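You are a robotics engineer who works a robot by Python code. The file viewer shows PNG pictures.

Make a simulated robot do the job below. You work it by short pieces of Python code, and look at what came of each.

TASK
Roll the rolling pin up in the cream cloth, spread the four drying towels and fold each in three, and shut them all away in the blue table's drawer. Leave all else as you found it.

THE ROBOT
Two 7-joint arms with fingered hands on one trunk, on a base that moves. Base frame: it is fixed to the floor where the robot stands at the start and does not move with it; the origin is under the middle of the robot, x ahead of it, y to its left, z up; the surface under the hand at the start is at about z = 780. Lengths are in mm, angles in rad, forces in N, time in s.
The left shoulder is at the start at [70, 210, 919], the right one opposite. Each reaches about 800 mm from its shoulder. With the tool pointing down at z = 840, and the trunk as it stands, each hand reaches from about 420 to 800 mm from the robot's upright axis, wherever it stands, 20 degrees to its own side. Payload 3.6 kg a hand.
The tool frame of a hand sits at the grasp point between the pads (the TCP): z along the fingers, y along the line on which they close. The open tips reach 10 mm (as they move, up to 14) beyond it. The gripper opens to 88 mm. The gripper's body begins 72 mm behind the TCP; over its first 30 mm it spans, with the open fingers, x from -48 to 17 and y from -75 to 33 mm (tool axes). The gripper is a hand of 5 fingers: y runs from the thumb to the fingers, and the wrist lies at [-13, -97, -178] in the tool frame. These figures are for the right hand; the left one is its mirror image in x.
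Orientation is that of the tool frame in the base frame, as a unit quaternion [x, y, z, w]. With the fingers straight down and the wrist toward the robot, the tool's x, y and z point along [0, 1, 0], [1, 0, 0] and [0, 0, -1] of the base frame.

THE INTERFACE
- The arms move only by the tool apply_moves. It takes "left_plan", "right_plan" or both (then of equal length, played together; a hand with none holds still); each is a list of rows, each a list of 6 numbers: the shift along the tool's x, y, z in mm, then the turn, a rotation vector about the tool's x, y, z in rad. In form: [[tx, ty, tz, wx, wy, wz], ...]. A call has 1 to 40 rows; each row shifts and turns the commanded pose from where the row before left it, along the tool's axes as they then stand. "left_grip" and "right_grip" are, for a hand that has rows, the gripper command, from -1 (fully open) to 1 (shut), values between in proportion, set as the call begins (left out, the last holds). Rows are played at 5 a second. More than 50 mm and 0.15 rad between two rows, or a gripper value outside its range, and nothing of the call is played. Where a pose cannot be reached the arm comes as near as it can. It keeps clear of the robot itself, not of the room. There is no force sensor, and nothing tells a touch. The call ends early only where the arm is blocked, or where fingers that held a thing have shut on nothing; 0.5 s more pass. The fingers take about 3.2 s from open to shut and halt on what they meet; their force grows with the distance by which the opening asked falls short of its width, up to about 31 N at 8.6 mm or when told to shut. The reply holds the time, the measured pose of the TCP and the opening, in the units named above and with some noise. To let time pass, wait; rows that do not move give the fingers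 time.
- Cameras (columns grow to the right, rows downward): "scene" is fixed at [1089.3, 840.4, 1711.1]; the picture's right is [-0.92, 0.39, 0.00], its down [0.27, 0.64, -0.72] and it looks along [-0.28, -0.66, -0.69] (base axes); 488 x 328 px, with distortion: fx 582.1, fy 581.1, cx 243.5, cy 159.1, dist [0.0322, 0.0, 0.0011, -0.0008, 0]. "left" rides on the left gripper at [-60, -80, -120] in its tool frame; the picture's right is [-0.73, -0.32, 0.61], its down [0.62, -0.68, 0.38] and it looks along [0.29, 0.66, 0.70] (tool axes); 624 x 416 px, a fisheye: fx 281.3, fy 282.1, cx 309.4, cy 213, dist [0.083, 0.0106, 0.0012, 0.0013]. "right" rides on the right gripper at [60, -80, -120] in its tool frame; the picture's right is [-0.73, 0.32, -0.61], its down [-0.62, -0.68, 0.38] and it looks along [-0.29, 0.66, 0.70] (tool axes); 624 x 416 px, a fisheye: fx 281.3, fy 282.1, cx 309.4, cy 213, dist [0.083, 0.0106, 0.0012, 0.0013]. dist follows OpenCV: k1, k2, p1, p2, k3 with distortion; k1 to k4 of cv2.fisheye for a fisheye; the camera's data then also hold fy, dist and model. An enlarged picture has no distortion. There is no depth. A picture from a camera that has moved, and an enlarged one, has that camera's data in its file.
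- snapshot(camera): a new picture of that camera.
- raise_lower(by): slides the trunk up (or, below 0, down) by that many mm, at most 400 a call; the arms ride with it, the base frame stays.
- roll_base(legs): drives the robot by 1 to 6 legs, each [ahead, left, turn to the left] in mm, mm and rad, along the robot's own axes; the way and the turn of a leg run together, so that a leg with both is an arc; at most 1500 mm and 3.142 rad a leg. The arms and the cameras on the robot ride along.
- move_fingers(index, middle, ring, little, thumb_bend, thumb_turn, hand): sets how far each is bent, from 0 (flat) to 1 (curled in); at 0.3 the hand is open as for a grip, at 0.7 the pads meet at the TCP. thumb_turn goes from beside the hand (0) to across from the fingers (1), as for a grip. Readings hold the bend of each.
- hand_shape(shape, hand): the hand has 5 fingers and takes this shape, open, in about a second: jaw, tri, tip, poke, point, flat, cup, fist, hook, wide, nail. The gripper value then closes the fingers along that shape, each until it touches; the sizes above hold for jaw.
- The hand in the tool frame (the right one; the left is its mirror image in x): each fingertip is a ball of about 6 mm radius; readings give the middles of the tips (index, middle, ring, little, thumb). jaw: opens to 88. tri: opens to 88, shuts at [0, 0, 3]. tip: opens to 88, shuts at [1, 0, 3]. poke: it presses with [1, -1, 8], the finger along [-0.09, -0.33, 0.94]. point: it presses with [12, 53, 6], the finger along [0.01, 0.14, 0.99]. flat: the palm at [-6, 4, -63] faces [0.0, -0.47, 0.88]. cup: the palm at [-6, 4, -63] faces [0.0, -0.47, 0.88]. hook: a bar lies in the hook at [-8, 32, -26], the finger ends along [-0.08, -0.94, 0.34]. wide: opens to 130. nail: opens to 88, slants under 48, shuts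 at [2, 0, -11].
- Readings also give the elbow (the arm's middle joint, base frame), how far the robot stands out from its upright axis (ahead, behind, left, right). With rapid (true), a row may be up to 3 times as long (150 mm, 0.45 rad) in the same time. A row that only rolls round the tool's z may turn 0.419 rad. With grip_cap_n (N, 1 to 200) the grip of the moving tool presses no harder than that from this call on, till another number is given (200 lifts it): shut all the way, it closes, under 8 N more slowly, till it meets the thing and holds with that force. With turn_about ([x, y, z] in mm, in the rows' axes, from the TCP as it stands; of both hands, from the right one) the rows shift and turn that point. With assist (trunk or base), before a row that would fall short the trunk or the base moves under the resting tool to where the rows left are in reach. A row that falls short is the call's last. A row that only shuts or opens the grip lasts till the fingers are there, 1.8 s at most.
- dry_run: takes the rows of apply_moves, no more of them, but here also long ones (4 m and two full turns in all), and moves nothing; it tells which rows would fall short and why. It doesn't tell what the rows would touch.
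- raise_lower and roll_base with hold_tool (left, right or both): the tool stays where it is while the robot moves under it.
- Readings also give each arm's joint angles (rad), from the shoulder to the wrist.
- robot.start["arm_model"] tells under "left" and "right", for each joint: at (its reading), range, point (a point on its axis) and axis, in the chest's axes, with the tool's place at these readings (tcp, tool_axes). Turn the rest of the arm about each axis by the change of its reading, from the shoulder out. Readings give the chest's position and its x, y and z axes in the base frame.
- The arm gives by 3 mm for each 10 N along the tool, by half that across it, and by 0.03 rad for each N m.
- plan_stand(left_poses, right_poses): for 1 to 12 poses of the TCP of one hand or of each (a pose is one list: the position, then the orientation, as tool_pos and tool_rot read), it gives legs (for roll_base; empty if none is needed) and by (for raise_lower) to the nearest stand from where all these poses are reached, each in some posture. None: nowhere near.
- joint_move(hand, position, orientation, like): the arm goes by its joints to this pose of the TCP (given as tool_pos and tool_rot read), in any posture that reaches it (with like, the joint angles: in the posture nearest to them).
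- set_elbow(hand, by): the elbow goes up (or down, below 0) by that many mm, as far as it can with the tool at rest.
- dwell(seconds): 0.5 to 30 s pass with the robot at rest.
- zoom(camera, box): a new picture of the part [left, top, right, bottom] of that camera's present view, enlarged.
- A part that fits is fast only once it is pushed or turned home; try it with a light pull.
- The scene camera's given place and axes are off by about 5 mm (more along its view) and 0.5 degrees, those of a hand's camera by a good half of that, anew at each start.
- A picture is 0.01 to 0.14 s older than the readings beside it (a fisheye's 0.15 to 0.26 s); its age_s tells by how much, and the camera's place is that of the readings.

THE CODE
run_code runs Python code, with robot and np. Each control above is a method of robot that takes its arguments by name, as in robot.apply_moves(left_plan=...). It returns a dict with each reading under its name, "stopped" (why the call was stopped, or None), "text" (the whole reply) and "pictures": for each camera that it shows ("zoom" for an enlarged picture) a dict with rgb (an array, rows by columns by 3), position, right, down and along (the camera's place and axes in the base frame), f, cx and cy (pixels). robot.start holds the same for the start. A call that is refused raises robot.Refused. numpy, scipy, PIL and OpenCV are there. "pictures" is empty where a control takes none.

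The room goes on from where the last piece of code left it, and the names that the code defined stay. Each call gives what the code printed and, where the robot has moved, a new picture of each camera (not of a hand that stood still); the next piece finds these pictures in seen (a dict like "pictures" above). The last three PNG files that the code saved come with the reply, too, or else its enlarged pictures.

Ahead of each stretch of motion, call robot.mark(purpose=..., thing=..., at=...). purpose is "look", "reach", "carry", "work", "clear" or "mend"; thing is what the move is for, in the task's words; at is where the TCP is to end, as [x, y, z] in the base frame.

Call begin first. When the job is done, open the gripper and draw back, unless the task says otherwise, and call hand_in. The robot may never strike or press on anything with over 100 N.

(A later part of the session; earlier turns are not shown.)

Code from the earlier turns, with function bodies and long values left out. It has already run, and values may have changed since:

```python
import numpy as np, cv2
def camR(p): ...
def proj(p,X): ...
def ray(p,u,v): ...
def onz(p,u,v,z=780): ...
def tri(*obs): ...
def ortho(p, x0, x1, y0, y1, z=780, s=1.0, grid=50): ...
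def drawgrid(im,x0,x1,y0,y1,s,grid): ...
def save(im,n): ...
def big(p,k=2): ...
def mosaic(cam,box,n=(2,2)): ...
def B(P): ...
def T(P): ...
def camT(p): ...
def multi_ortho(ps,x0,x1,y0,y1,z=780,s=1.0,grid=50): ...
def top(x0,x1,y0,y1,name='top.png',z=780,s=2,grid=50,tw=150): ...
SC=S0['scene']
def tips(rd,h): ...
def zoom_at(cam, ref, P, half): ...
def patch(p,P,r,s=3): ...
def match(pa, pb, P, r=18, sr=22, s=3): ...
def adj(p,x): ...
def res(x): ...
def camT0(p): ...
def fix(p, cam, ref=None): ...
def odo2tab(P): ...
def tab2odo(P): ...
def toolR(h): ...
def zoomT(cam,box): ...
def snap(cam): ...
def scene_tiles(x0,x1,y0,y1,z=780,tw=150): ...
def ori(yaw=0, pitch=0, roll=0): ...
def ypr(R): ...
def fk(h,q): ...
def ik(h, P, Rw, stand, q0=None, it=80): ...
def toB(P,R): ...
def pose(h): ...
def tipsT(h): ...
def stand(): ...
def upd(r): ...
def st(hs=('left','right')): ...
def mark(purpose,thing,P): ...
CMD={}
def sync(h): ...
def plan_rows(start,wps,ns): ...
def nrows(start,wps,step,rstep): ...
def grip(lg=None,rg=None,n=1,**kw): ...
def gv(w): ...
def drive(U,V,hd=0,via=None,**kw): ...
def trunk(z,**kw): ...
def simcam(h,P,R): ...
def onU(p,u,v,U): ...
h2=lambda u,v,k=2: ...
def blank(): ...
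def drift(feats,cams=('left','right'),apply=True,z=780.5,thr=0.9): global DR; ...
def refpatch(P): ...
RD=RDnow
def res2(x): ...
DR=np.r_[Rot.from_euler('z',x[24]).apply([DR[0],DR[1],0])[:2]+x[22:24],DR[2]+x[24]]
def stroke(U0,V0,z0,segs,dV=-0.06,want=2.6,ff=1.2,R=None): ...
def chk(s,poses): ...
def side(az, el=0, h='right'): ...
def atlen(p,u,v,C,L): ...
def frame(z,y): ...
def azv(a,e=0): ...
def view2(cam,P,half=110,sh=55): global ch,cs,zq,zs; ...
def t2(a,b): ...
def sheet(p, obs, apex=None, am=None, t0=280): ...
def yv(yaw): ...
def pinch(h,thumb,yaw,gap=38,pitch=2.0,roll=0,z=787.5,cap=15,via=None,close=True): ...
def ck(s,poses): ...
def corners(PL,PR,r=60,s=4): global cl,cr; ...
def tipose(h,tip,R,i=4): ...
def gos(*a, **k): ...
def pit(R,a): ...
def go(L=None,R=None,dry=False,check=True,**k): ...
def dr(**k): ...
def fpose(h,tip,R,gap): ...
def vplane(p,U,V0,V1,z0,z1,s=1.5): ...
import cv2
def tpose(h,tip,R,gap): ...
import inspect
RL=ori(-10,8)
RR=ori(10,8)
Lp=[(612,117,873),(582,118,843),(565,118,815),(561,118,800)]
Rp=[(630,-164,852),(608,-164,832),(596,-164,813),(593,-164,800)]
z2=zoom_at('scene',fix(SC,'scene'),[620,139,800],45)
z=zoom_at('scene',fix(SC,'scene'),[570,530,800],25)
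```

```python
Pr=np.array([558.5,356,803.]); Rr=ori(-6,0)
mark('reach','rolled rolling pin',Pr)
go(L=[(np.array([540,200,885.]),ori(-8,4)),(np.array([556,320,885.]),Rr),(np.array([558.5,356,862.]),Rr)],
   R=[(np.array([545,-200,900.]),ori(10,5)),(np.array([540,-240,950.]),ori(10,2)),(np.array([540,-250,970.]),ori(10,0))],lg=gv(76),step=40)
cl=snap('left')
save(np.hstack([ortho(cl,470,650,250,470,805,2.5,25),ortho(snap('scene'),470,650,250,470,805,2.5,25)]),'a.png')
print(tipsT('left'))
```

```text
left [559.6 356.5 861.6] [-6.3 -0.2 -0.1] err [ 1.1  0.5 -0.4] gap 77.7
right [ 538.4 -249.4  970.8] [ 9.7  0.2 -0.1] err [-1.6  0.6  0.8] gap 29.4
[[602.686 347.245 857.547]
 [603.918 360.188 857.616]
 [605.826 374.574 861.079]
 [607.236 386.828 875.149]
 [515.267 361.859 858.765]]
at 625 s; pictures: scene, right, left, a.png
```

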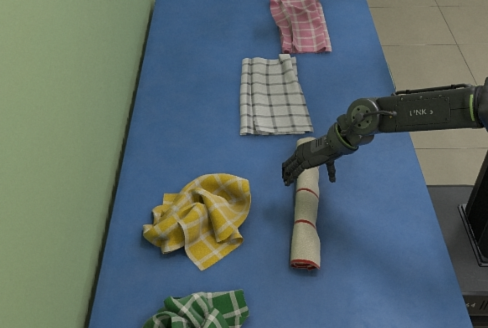

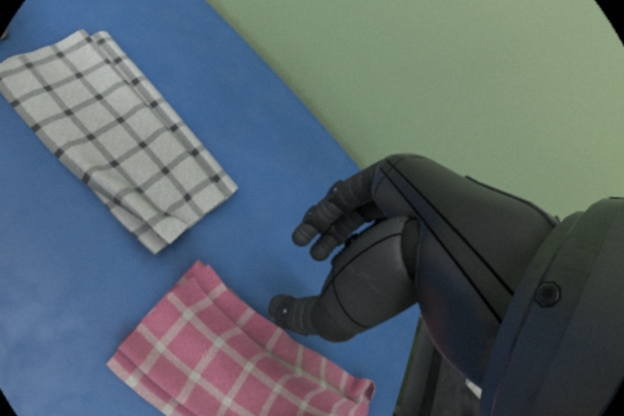

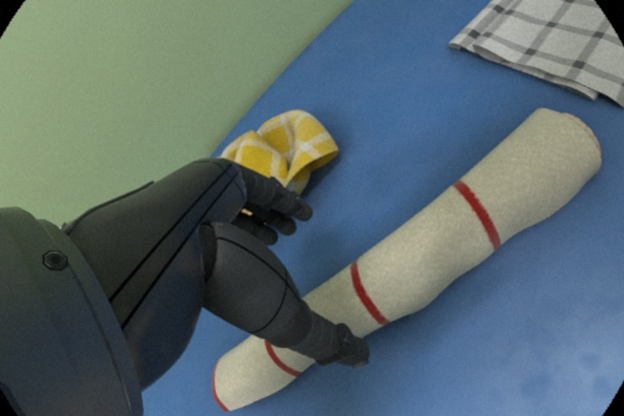

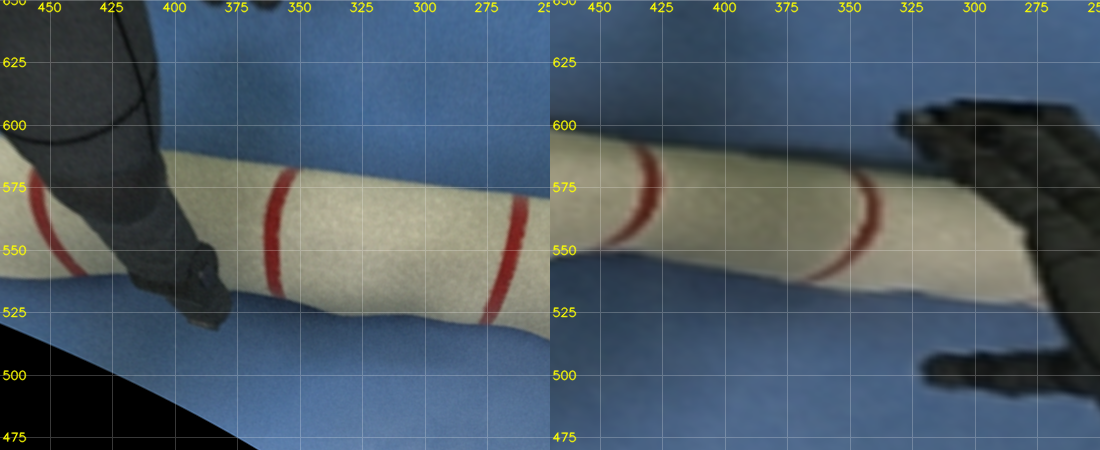

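```python
go(L=[(np.array([557.5,356,802.]),Rr)],step=30)
grip(lg=1,n=1,grip_cap_n=16)
grip(lg=1,n=2)
st()
mark('carry','rolled rolling pin',[435,0,803])
go(L=[(np.array([557,354,835.]),Rr)],step=12)
z=zoom_at('scene',fix(SC,'scene'),[560,400,820],70); save(z['rgb'],'b.png')
```

```text
left [558.6 356.5 801.6] [-6.3 -0.2 -0. ] err [ 1.1  0.5 -0.4] gap 77.7
gaps 32.0 29.4
gaps 32.2 29.4
left [558.3 356.8 802.6] [-6.3 -0.2  0.1] gap 32.2 q [ 0.77  0.99 -1.44  1.41  0.6  -0.44  0.87]
right [ 538.3 -249.5  970.7] [ 9.7  0.2 -0.1] gap 29.4 q [ 1.15  1.19 -1.54  1.99  0.75 -0.84  0.92]
stand [  36.5   20.6   -0.4 1289.7] t 630.2
left [558.3 354.7 833.7] [-6.3 -0.3  0. ] err [ 1.3  0.7 -1.3] gap 32.0
at 632 s; pictures: scene, left, b.png
```

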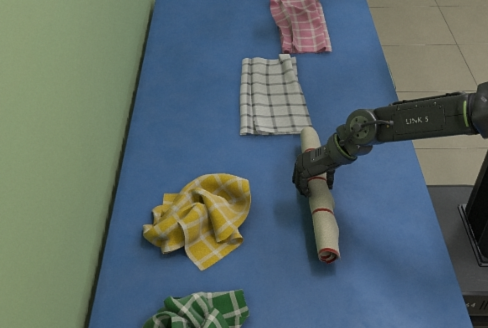

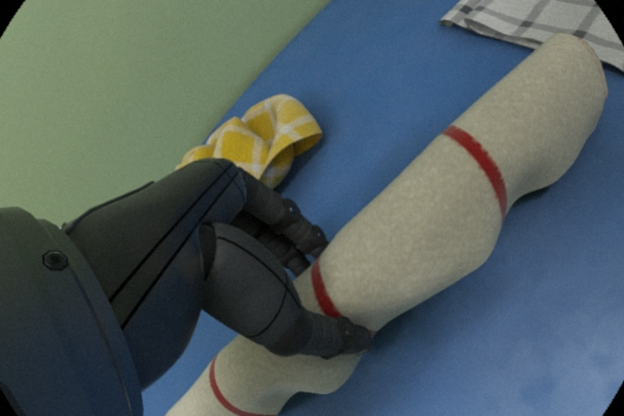

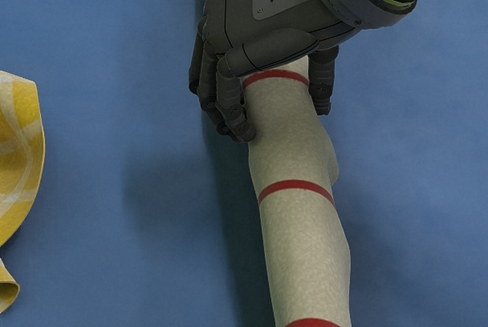

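```python
R2=ori(-12,0)
go(L=[(np.array([510,300,846.]),ori(-8,0)),(np.array([470,180,848.]),ori(-10,0)),(np.array([462,40,844.]),R2),(np.array([460,0,826.]),R2)],step=28)
z=zoom_at('scene',fix(SC,'scene'),[460,60,820],65); save(z['rgb'],'b.png')
z=zoom_at('scene',fix(SC,'scene'),[460,180,815],25); save(z['rgb'],'c.png')
```

```text
left [460.6  -0.5 825. ] [-11.9  -0.3   0. ] err [ 0.6 -0.5 -1. ] gap 30.1
at 639 s; pictures: scene, left, b.png, c.png
```

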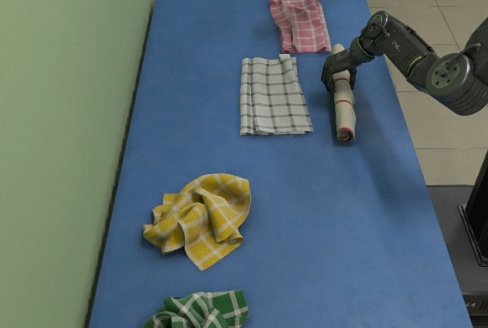

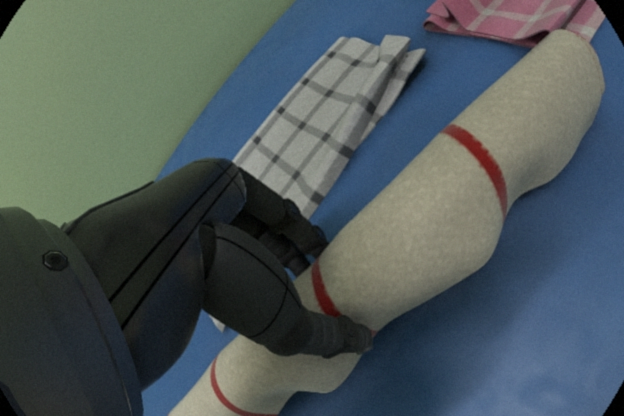

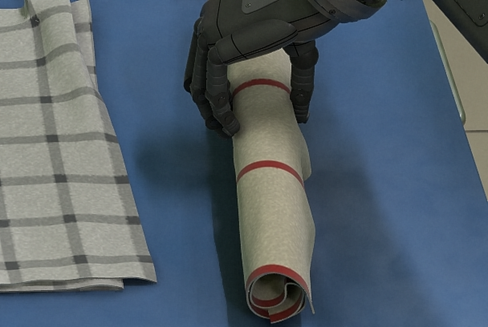

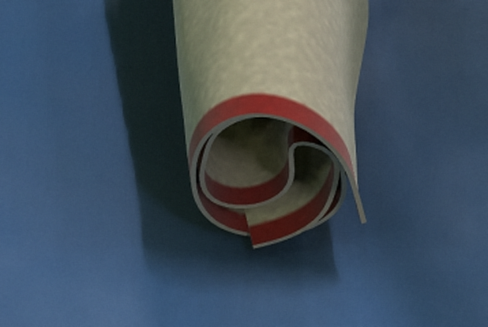

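```python
go(L=[(np.array([460,0,802.5]),R2)],step=10)
mark('clear','rolled rolling pin',[460,30,880])
grip(lg=gv(66),n=1)
st()
go(L=[(np.array([460,0,850.]),R2),(np.array([475,60,900.]),R2)],step=30)
z=zoom_at('scene',fix(SC,'scene'),[460,60,820],65); save(z['rgb'],'b.png')
z=zoom_at('scene',fix(SC,'scene'),[450,180,800],25); save(z['rgb'],'c.png')
```

```text
left [460.9  -0.4 803.1] [-11.9  -0.5   0.1] err [ 0.9 -0.4  0.6] gap 30.4
gaps 64.4 29.4
left [460.8  -0.2 801.7] [-11.9  -0.4  -0. ] gap 64.4 q [ 0.64  0.34 -1.49  1.64  0.04 -1.18  1.32]
right [ 538.5 -250.4  970.3] [ 9.7  0.2 -0.1] gap 29.4 q [ 1.15  1.19 -1.54  1.99  0.75 -0.84  0.92]
stand [  36.5   20.6   -0.4 1290.4] t 645.1
left [475.8  59.4 899.8] [-12.   -0.4  -0. ] err [ 0.8 -0.6 -0.2] gap 64.4
at 647 s; pictures: scene, left, b.png, c.png
```

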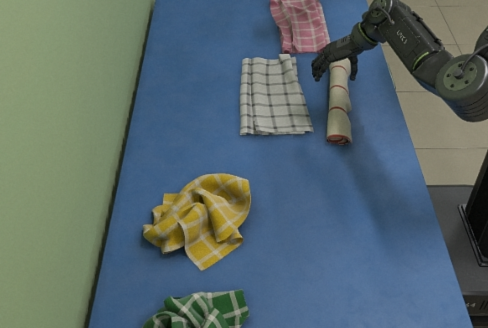

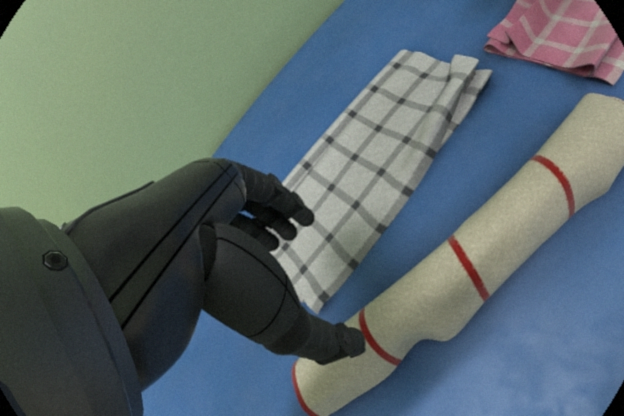

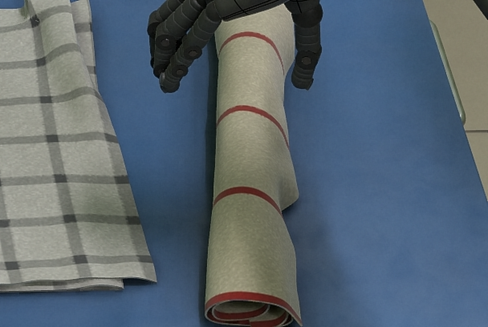

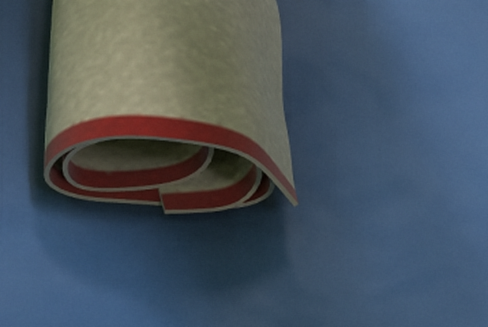

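```python
mark('reach','yellow towel',[690,300,850])
drive(115,360,0)
st()
cl=snap('left'); cr=snap('right'); sc=snap('scene')
save(np.hstack([cl['rgb'],cr['rgb']]),'a.png')
save(np.hstack([ortho(cr,380,760,-220,220,784,1.4,50),ortho(sc,380,760,-220,220,784,1.4,50)]),'b.png')
```

```text
left [551.5 391.8 899.5] [-11.9  -0.4  -0. ] gap 64.4 q [ 0.75  0.57 -1.38  2.    0.24 -1.33  1.21]
right [613.9  82.1 970.5] [ 9.7  0.2 -0.1] gap 29.4 q [ 1.15  1.19 -1.54  1.99  0.75 -0.84  0.92]
stand [ 110.6  354.8   -0.2 1289.6] t 649.3
left [551.5 391.8 899.5] [-11.9  -0.4  -0. ] gap 64.4 q [ 0.75  0.57 -1.38  2.    0.24 -1.33  1.21]
right [613.9  82.1 970.5] [ 9.7  0.2 -0.1] gap 29.4 q [ 1.15  1.19 -1.54  1.99  0.75 -0.84  0.92]
stand [ 110.6  354.8   -0.2 1289.6] t 649.3
at 649 s; pictures: scene, right, left, a.png, b.png
```

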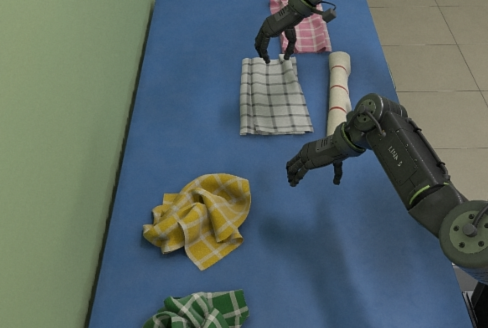

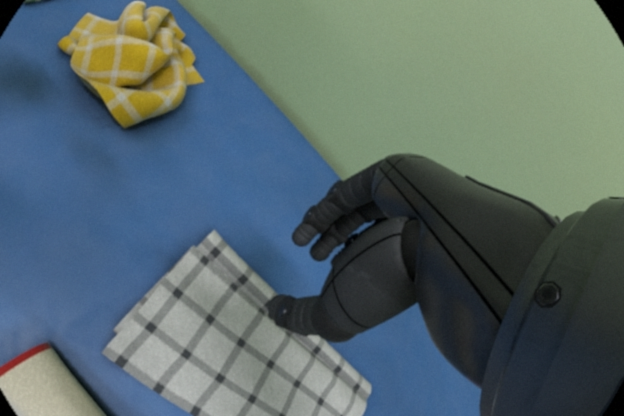

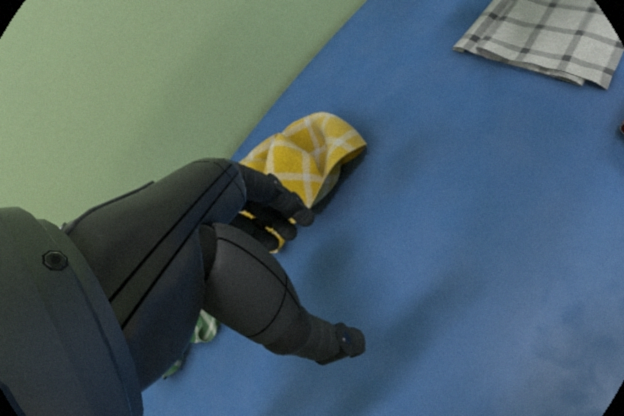

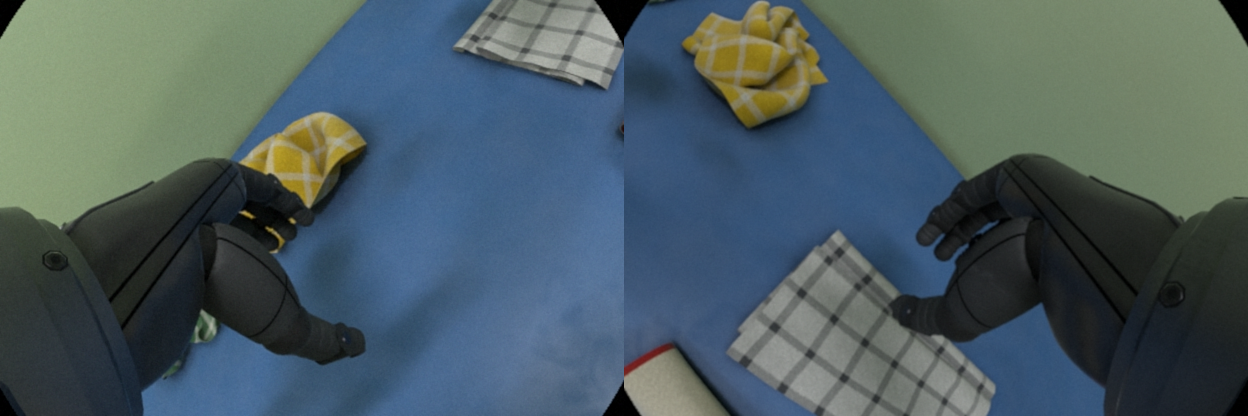

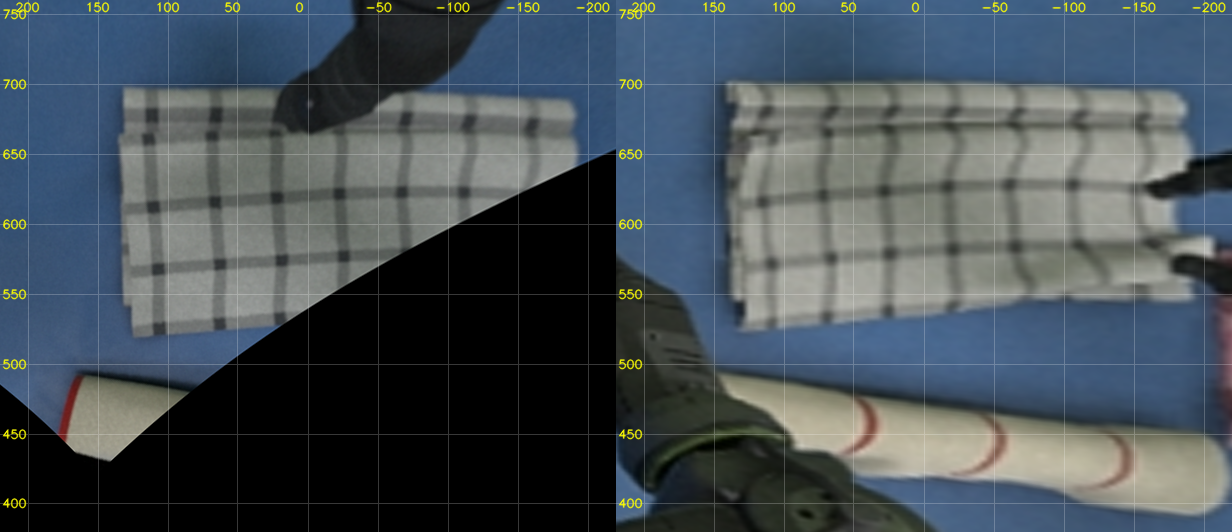

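```python
zr=zoomT('right',[50,0,210,140]); zl=zoomT('left',[230,95,390,255])
zs=zoom_at('scene',fix(SC,'scene'),[790,400,800],72)
save(zr['rgb'],'a.png'); save(zl['rgb'],'b.png')
save(np.hstack([ortho(zr,660,920,250,550,782,2,25),ortho(zs,660,920,250,550,782,2,25)]),'c.png')
```

```text
at 649 s; pictures: a.png, b.png, c.png
```

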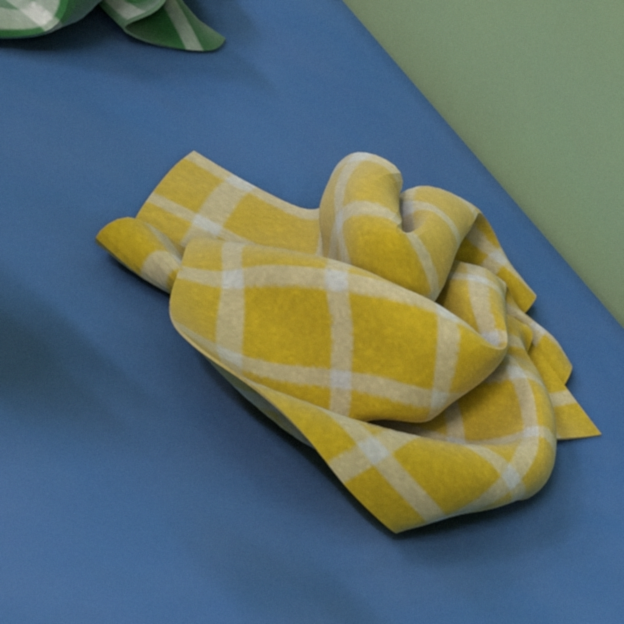

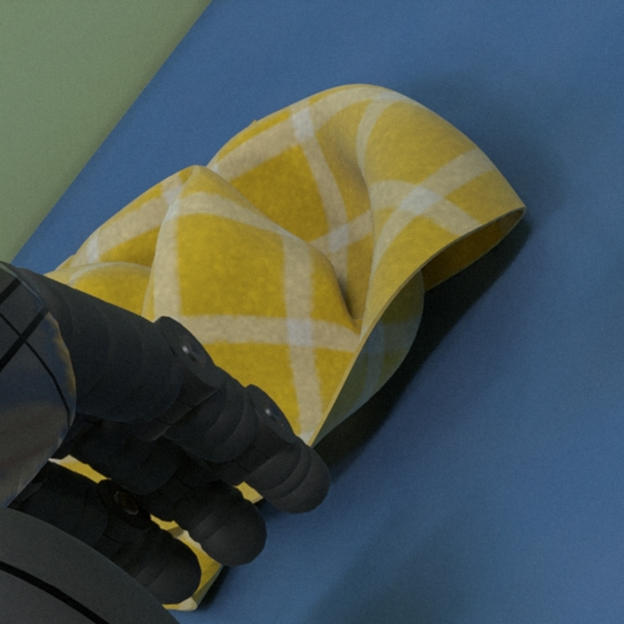

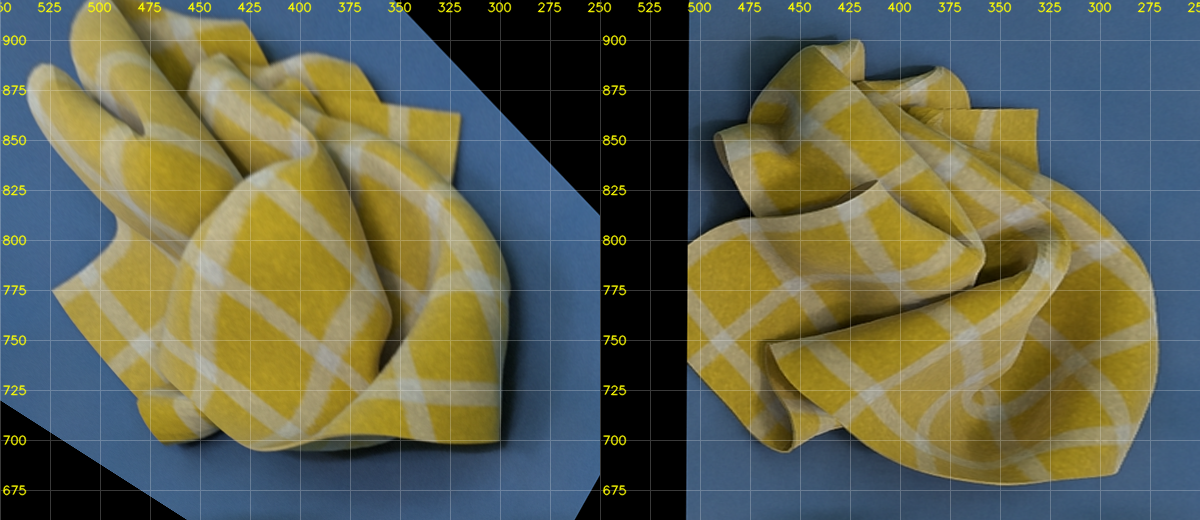

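```python
DR[:2]+=np.array([2.5,10]); sync('left'); sync('right'); print(stand())
PA,RA=pinch('left',(767,511),-57,gap=45,pitch=2,z=788)
print(PA)
for ch in (1100,1130,1160):
    print(ch, ik('left',PA,RA,(stand()[0],stand()[1],0,ch),None) if False else '')
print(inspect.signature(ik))
print(RD.keys())
```

```text
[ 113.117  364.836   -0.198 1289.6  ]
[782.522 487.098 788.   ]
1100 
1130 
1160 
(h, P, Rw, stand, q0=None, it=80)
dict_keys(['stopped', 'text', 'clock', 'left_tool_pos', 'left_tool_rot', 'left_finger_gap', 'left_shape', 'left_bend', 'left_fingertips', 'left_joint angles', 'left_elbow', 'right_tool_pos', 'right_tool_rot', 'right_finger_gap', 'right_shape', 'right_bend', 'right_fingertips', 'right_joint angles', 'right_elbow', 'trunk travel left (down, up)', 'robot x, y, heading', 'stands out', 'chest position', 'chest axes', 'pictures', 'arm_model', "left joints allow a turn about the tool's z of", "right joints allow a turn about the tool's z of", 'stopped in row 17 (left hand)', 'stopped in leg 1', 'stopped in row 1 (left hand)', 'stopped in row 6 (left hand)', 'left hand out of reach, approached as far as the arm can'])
at 649 s; pictures: none, as the robot has not moved
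```

```python
for ch in (1100,1130,1160):
    print(ch, ik('left',PA,RA,(stand()[0],stand()[1],0,ch),np.array(RD['left_joint angles'])))
print([ (j['range']) for j in robot.start['arm_model']['left']['joints']] if 'joints' in robot.start['arm_model']['left'] else robot.start['arm_model']['left'])
```

```text
1100 (array([ 1.199,  0.382, -1.235,  0.807,  1.656, -0.936, -0.784]), np.float64(3.683874580478835e-13), np.float64(2.8550463111402327e-16), np.float64(0.4774773481934823), array([ 459.391,  664.049, 1002.693]))
1130 (array([ 1.149,  0.333, -1.192,  0.712,  1.646, -0.915, -0.868]), np.float64(2.0495186137532011e-13), np.float64(4.495818484948351e-16), np.float64(0.4985945354002048), array([ 458.219,  649.844, 1018.483]))
1160 (array([ 1.111,  0.262, -1.136,  0.571,  1.646, -0.899, -0.985]), np.float64(1.6077746776921858e-13), np.float64(3.0125994484616665e-16), np.float64(0.5147377824995814), array([ 458.269,  629.241, 1037.299]))
{'at': [2.5878, 0.76166, -2.17398, 1.73364, 1.79385, -1.2041, 0.8498], 'range': [[-1.15192, 2.96706], [-0.40143, 2.56563], [-2.56563, 2.56563], [0.03491, 2.51327], [-2.86234, 2.86234], [-1.41372, 1.41372], [-3.00197, 3.00197]], 'point': [[67.8, 142.4, 0.3], [67.8, 210.3, 0.3], [102.7, 273.8, 57.0], [206.8, 404.7, 194.9], [287.5, 356.4, 221.3], [427.9, 217.8, 238.0], [461.1, 217.9, 194.1]], 'axis': [[0.0, -1.0, 0.0], [-0.8518, 0.0, 0.5239], [-0.3792, -0.6901, -0.6164], [0.4963, 0.4106, -0.7649], [-0.7092, 0.7, -0.0844], [-0.5982, -0.6607, -0.4535], [-0.6027, -0.0021, 0.798]], 'slides': [False, False, False, False, False, False, False], 'tcp': [525.0, 205.6, 60.3], 'tool_axes': [[-0.0019, 1.0, 0.0012], [1.0, 0.0019, 0.0011], [0.0011, 0.0012, -1.0]]}
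at 649 s; pictures: none, as the robot has not moved
```

```python
mark('reach','yellow towel: first corner',PA)
trunk(1140,hold_tool='both')
go(L=[(np.array([660,470,900.]),ori(-35,2)),(PA+[-8,4,75],RA),(PA+[0,0,42],RA)],
   R=[(np.array([630,130,965.]),ori(12,0)),(np.array([640,170,960.]),ori(15,0)),(np.array([640,180,960.]),ori(15,0))],lg=gv(45),rg=gv(45),step=40)
cl=snap('left')
zl=zoomT('left',[230,150,450,370]); save(zl['rgb'],'a.png')
save(ortho(zoom_at('left',cl,[780,495,782],120),700,860,420,570,782,5,10),'b.png')
print(tipsT('left'))
```

```text
left [783.1 487.2 829. ] [-56.9   2.2  -0.1] err [ 0.6  0.1 -1. ] gap 44.2
right [639.6 180.3 959.8] [14.8 -0.   0.3] err [-0.4  0.3 -0.2] gap 44.2
[[794.    461.332 827.254]
 [805.575 468.663 827.745]
 [818.043 474.997 830.288]
 [828.906 480.878 840.62 ]
 [767.415 511.619 824.691]]
at 655 s; pictures: scene, right, left, a.png, b.png
```

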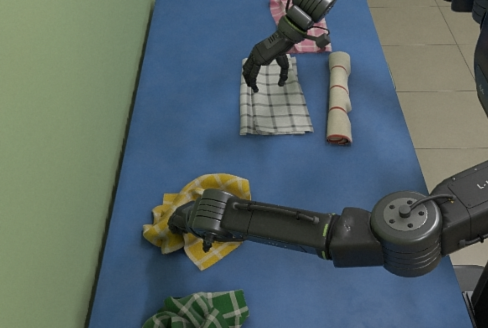

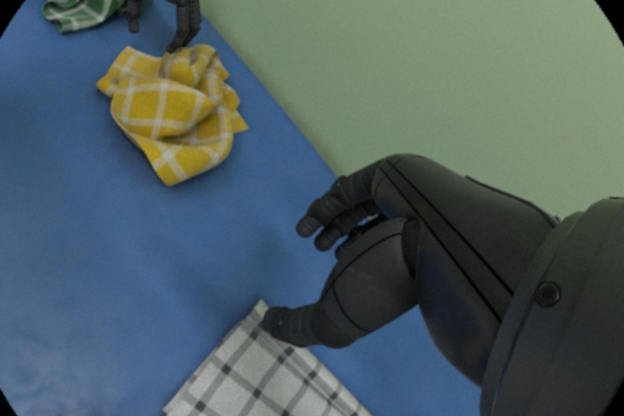

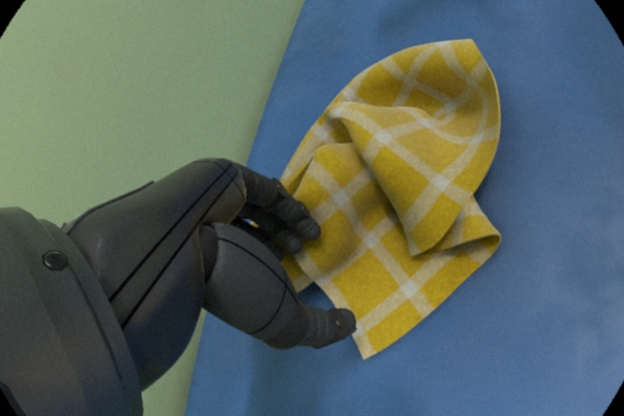

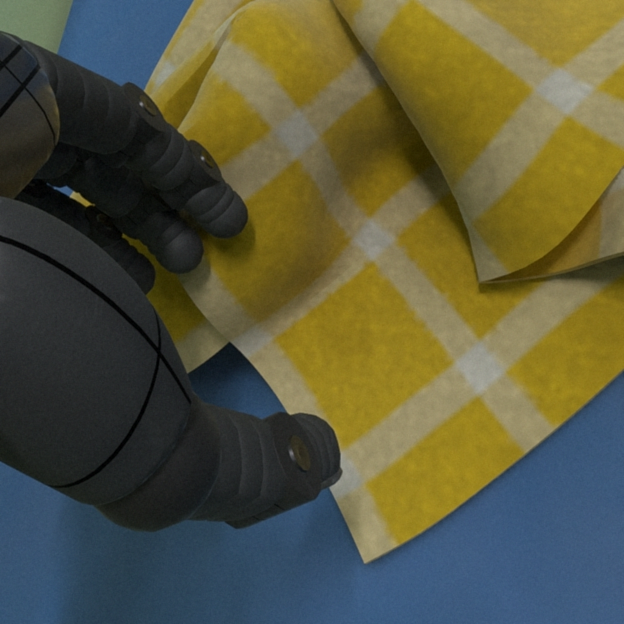

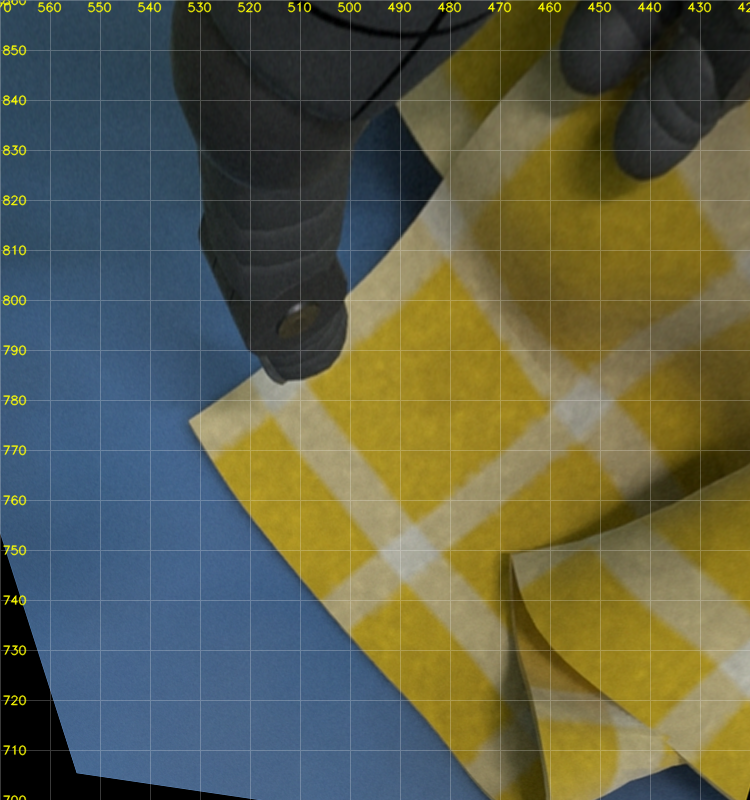

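```python
PA,RA=pinch('left',(762,510),-53,gap=42,pitch=2,z=788)
gos(L=[(PA+[0,0,14],RA),(PA,RA)],lg=gv(42),step=14,grip_cap_n=15)
print(tipsT('left'))
a=zoomT('left',[250,180,430,350])['rgb']
d=np.array([*yv(-53)[:2],0])
gos(L=[(PA+d*14,RA)],lg=gv(14),step=2.5,hold=2)
b=zoomT('left',[250,180,430,350])['rgb']
save(np.hstack([a,b]),'a.png'); print(tipsT('left'))
```

```text
left [778.5 488.2 791. ] [-53.1   2.2  -0.1] err [ 0.3 -0.2  3. ] gap 41.9
[[790.601 463.296 789.344]
 [802.622 472.434 789.004]
 [813.186 480.528 792.369]
 [824.006 487.474 801.781]
 [762.493 509.546 787.284]]
left [787.5 476.6 789.9] [-53.    2.3  -0.2] err [ 0.9 -0.7  1.9] gap 9.7
[[787.487 468.143 787.979]
 [799.272 476.263 787.665]
 [809.184 486.044 788.655]
 [818.949 493.913 801.215]
 [781.875 483.894 789.029]]
at 658 s; pictures: scene, left, a.png
```

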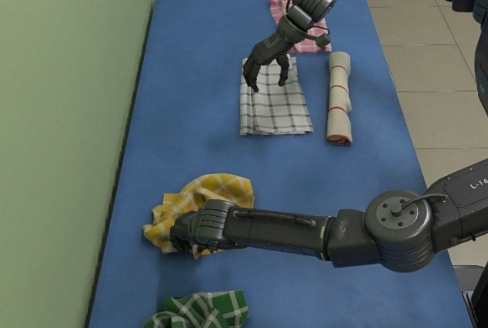

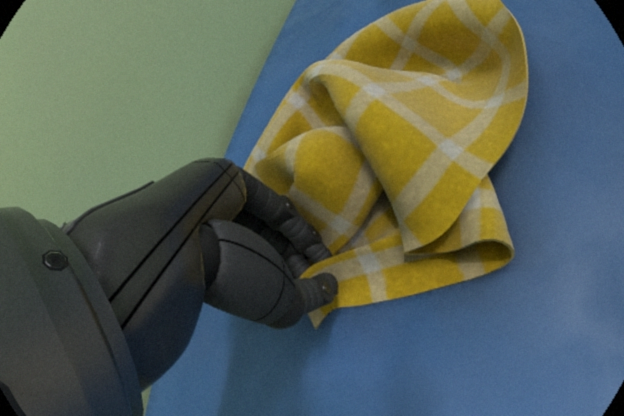

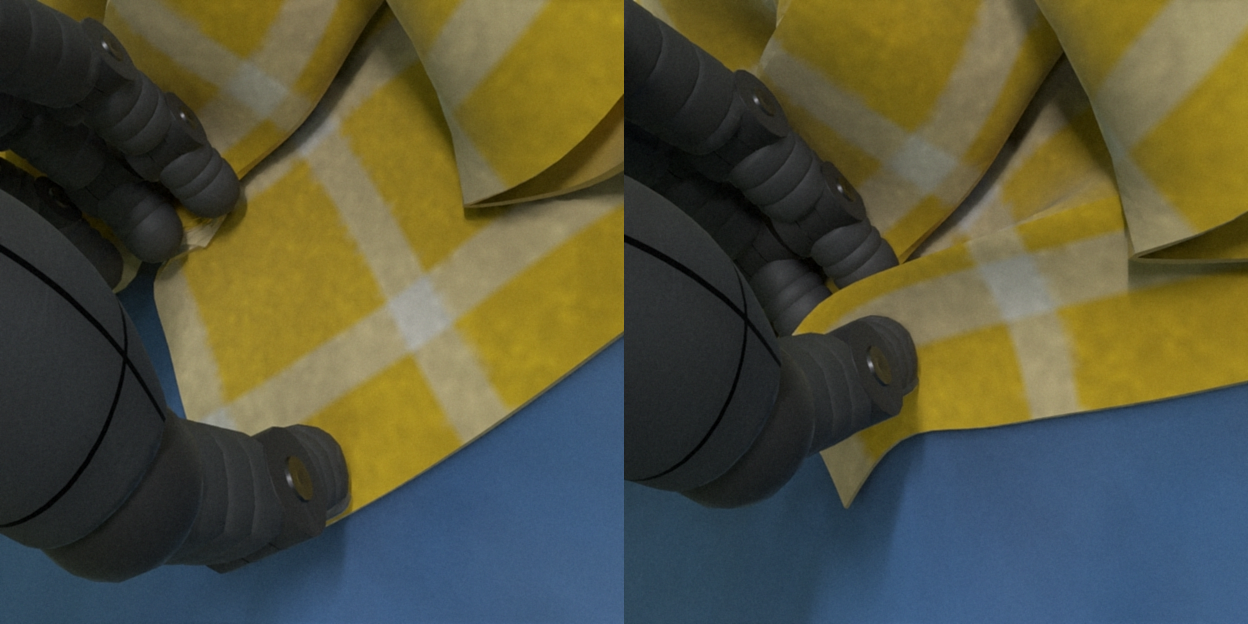

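```python
grip(lg=1,n=3,grip_cap_n=14)
mark('work','yellow towel: spread',[560,530,900])
P0=CMD['left'][0] if isinstance(CMD['left'],(tuple,list)) else None
go(L=[(np.array([784,482,805.]),RA),(np.array([765,495,840.]),RA)],step=12)
b=zoomT('left',[250,180,430,350])['rgb']; save(b,'a.png')
```

```text
gaps 5.3 44.2
left [765.5 495.1 838.1] [-53.    1.9  -0.1] err [ 0.5  0.1 -1.9] gap 3.5
at 661 s; pictures: scene, left, a.png
```

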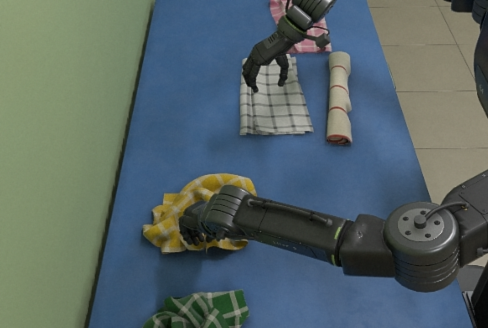

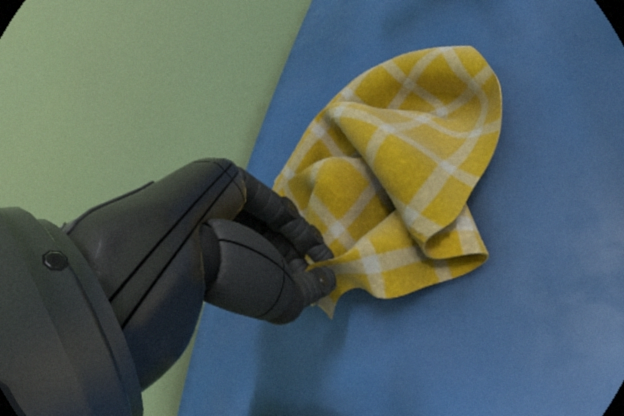

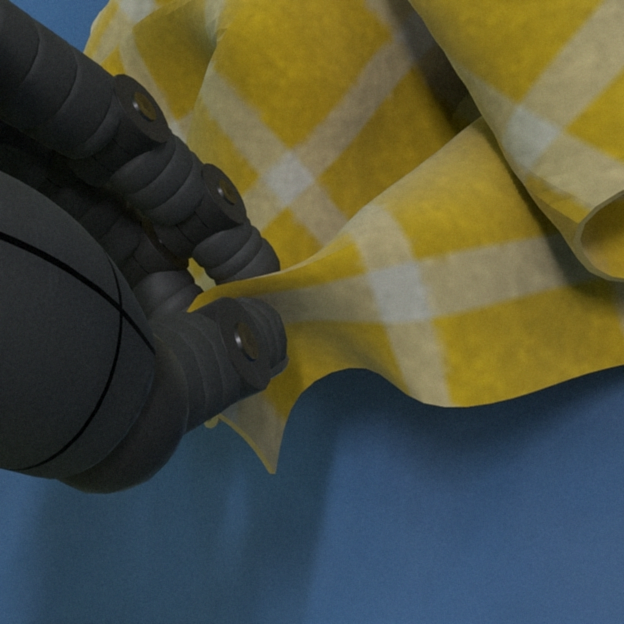

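```python
go(L=[(np.array([700,540,900.]),ori(-50,0)),(np.array([630,590,950.]),ori(-45,0))],step=30)
zs=zoom_at('scene',fix(SC,'scene'),[740,470,840],95); save(zs['rgb'],'a.png')
zr=zoomT('right',[30,0,270,210]); save(zr['rgb'],'b.png')
```

```text
left [630.8 590.5 948.3] [-45.1  -0.    0. ] err [ 0.8  0.5 -1.7] gap 3.5
at 664 s; pictures: scene, left, a.png, b.png
```

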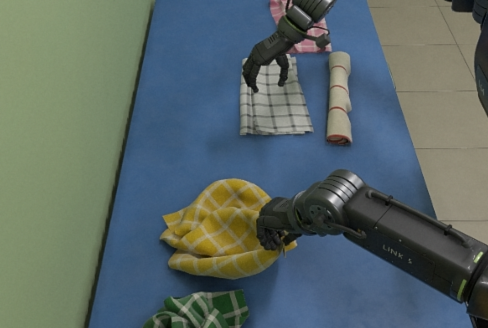

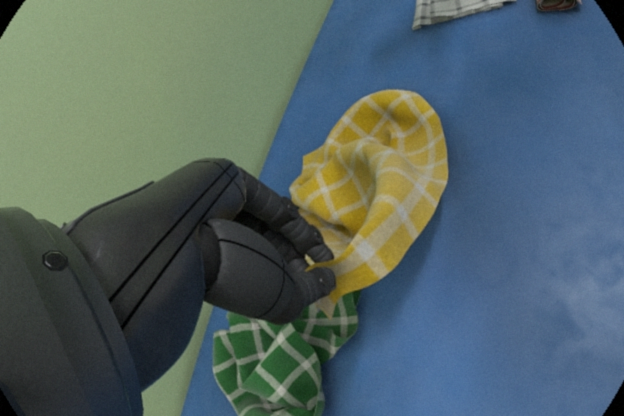

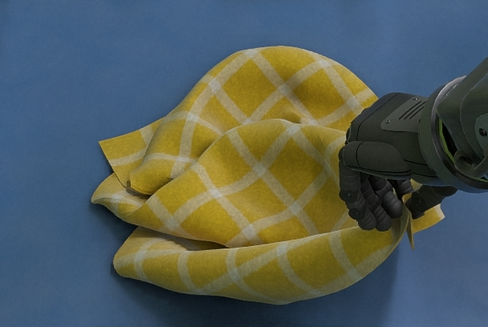

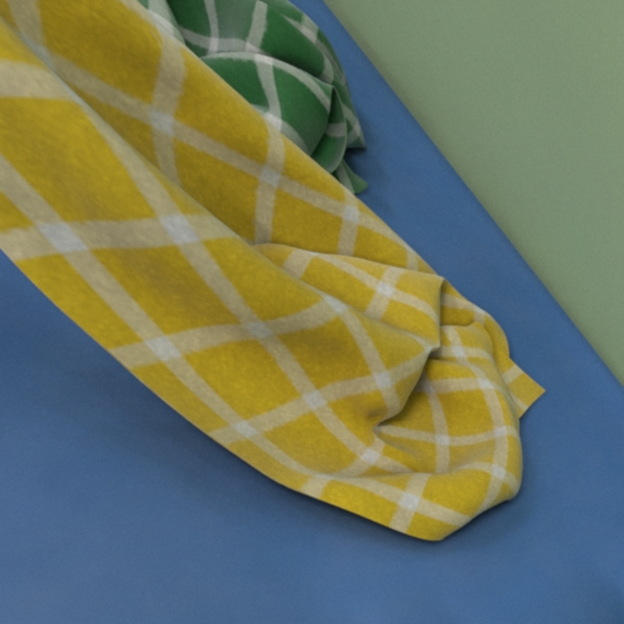

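```python
zs=zoom_at('scene',fix(SC,'scene'),[820,480,800],45); save(cv2.resize(zs['rgb'],None,fx=2,fy=2,interpolation=cv2.INTER_CUBIC),'a.png')
save(ortho(zs,720,900,380,580,782,4,10),'b.png')
```

```text
at 664 s; pictures: a.png, b.png
```

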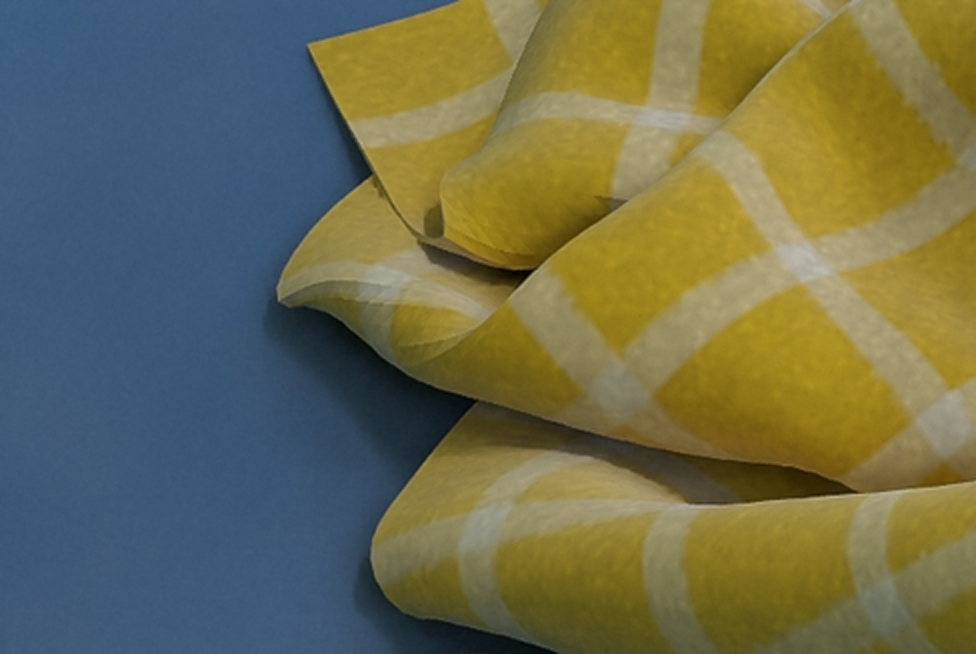

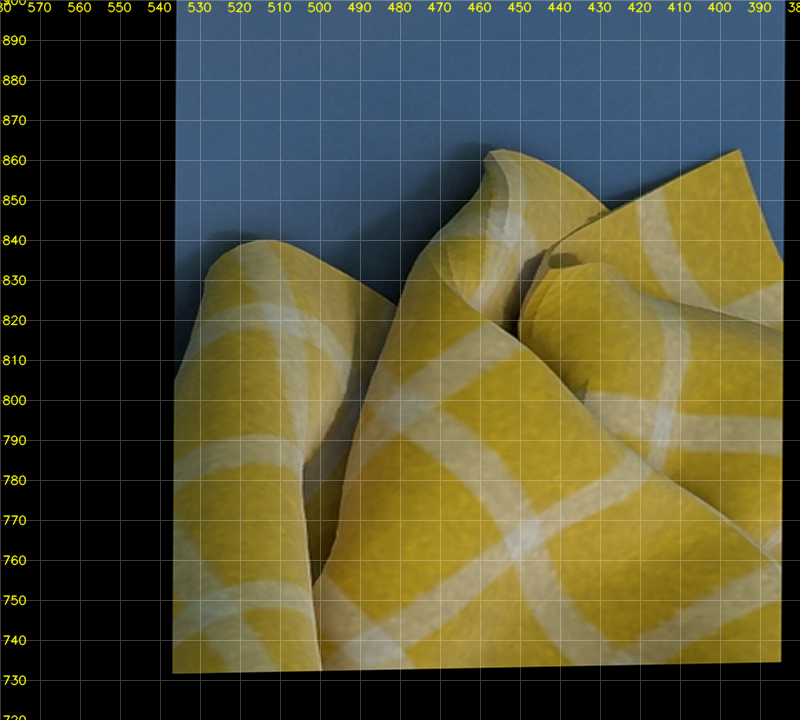

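```python
trunk(1290)
st()
print(dr(L=[(np.array([680,540,1150.]),ori(-85,0))]))
```

```text
left [ 630.2  590.8 1097.1] [-45.1  -0.1  -0.1] gap 3.5 q [ 1.69  1.16 -1.75  1.9   1.63 -0.84 -0.06]
right [ 640.   181.6 1109.2] [14.8 -0.   0.3] gap 44.2 q [ 1.45  1.   -1.42  2.04  1.06 -1.18  0.85]
stand [ 113.1  364.8   -0.2 1287. ] t 666.8
every row is in reach
at 667 s; pictures: scene, right, left
```

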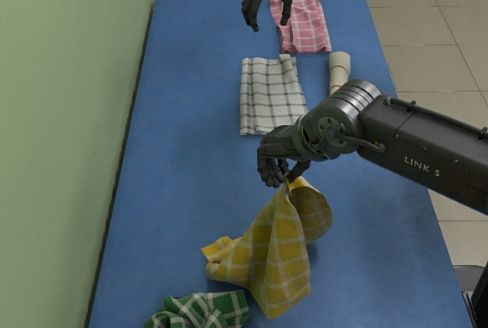

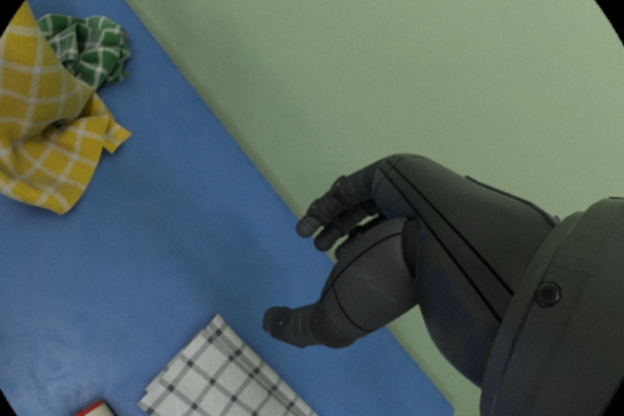

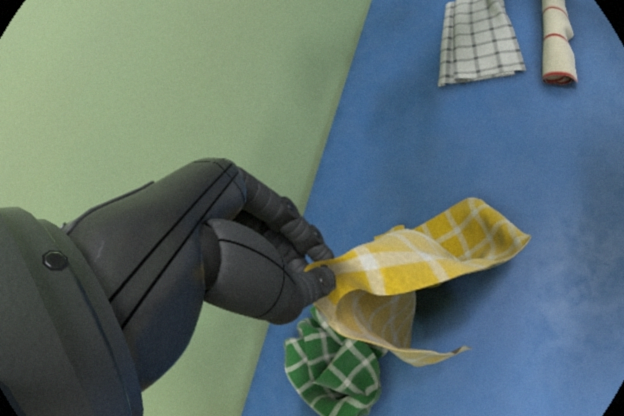

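```python
cl=snap('left')
zl=zoomT('left',[290,170,550,400]); save(zl['rgb'],'a.png')
zs=zoomT('scene',[160,160,400,328]); save(cv2.resize(zs['rgb'],None,fx=2,fy=2,interpolation=cv2.INTER_CUBIC),'b.png')
print(zs['rgb'].shape)
```

```text
(327, 488, 3)
at 671 s; pictures: a.png, b.png
```

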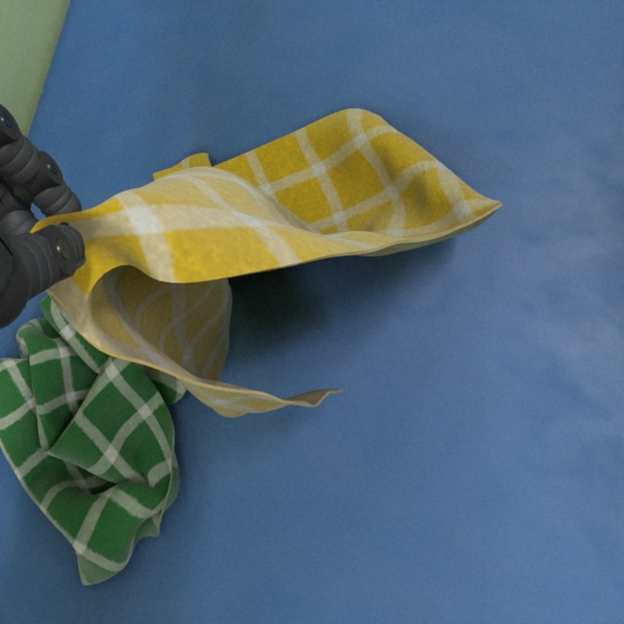

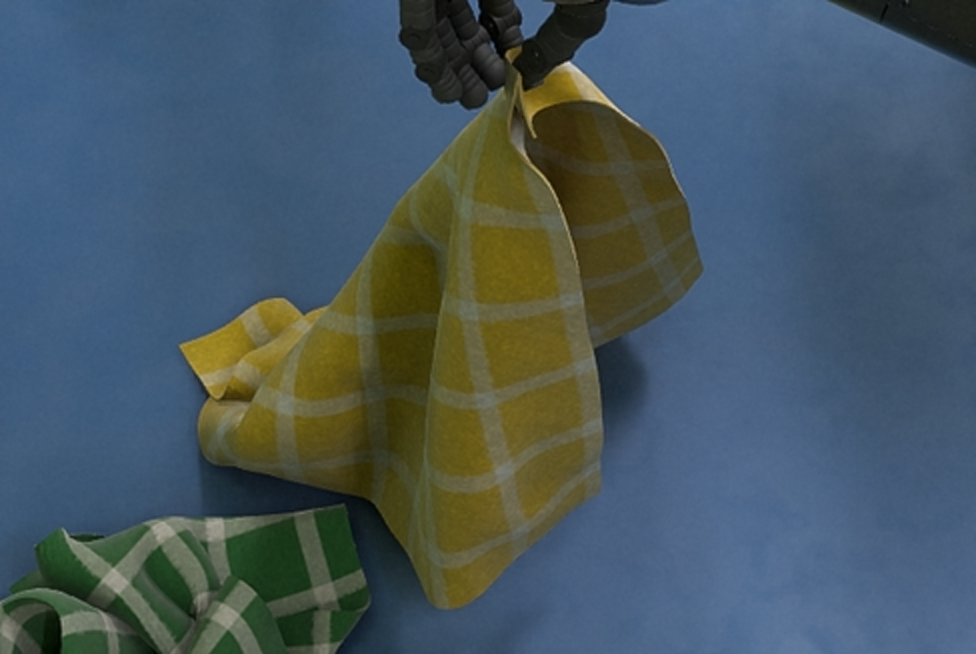

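```python
print('A2',tri((zl,343,391),(zs,300,245.5)))
print('fold',tri((zl,228,417),(zs,222,304)))
print('long edge low',tri((zl,501,204),(zs,351,133)))
print('short edge mid',tri((zl,112,356),(zs,277,100)))
print(onz(zs,90,173,782))
```

```text
A2 (array([584.7, 619.4, 858.2]), [2.4, 2.4])
fold (array([653.3, 660.7, 830.7]), [1.6, 1.6])
long edge low (array([524.1, 500.1, 866.6]), [0.1, 0.1])
short edge mid (array([ 618.5,  624.9, 1060.9]), [3.7, 3.7])
[777.968 480.878 782.   ]
at 671 s; pictures: none, as the robot has not moved
```

```python
def side(az,tilt,spin=0):
    # right hand: fingers point along azimuth az, tilted down by tilt; y (thumb->fingers) horizontal to the right
    a=np.radians(az); t=np.radians(tilt)
    z=np.array([np.cos(a)*np.cos(t),np.sin(a)*np.cos(t),-np.sin(t)]); y=np.array([np.sin(a),-np.cos(a),0]); x=np.cross(y,z)
    return np.stack([x,y,z],1)
print(ori(0,0), side(90,90))
S=(stand()[0],stand()[1],0,1287)
qr=np.array(RD['right_joint angles']); ql=np.array(RD['left_joint angles'])
for az in (30,45,60):
  for tilt in (0,25,45):
    o=ik('right',np.array([595,430,950.]),side(az,tilt),S,qr)
    print(az,tilt,np.round(o[0],2),round(float(o[1]),1),round(float(o[3]),2),o[4].round())
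for yaw in (-45,-30,-15):
    o=ik('left',np.array([650,420,1200.]),ori(yaw,0),S,ql); print(yaw,np.round(o[0],2),round(float(o[1]),1),round(float(o[3]),2),o[4].round())
```

```text
[[ 0.  1.  0.]
 [ 1.  0.  0.]
 [ 0.  0. -1.]] [[ 0.  1.  0.]
 [ 1. -0.  0.]
 [ 0.  0. -1.]]
30 0 [-0.13 -0.09 -0.72  1.53 -1.61 -0.86  2.97] 50.1 0.03 [165. 203. 983.]
30 25 [-0.03 -0.17 -0.78  1.66 -1.19 -1.06  2.42] 0.0 0.23 [193. 228. 988.]
30 45 [ 1.19  0.16 -1.88  1.59  0.29 -1.38  2.97] 57.9 0.03 [ 464.  133. 1167.]
45 0 [-0.22 -0.11 -0.53  1.61 -1.64 -0.4   2.97] 45.8 0.03 [140. 204. 986.]
45 25 [-0.04 -0.05 -0.73  1.78 -0.91 -0.83  2.19] 0.0 0.35 [191. 188. 981.]
45 45 [ 1.25  0.22 -1.97  1.77  0.2  -1.38  2.97] 23.8 0.03 [ 468.  115. 1182.]
60 0 [-0.17 -0.14 -0.4   1.6  -0.36  0.07  1.74] 0.0 0.26 [157. 209. 985.]
60 25 [ 0.02  0.1  -0.71  1.83 -0.5  -0.67  1.91] 0.0 0.5 [209. 143. 981.]
60 45 [ 0.13  0.03 -0.75  1.88 -0.39 -1.12  1.61] 0.0 0.3 [244. 164. 986.]
-45 [ 1.85  0.67 -1.66  1.76  1.59 -1.01  0.36] 0.0 0.41 [ 431.  742. 1357.]
-30 [ 1.93  0.64 -1.75  1.82  1.44 -1.04  0.75] 0.0 0.37 [ 429.  735. 1377.]
-15 [ 2.04  0.57 -1.86  1.85  1.37 -1.1   1.11] 0.0 0.32 [ 428.  717. 1404.]
at 671 s; pictures: none, as the robot has not moved
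```

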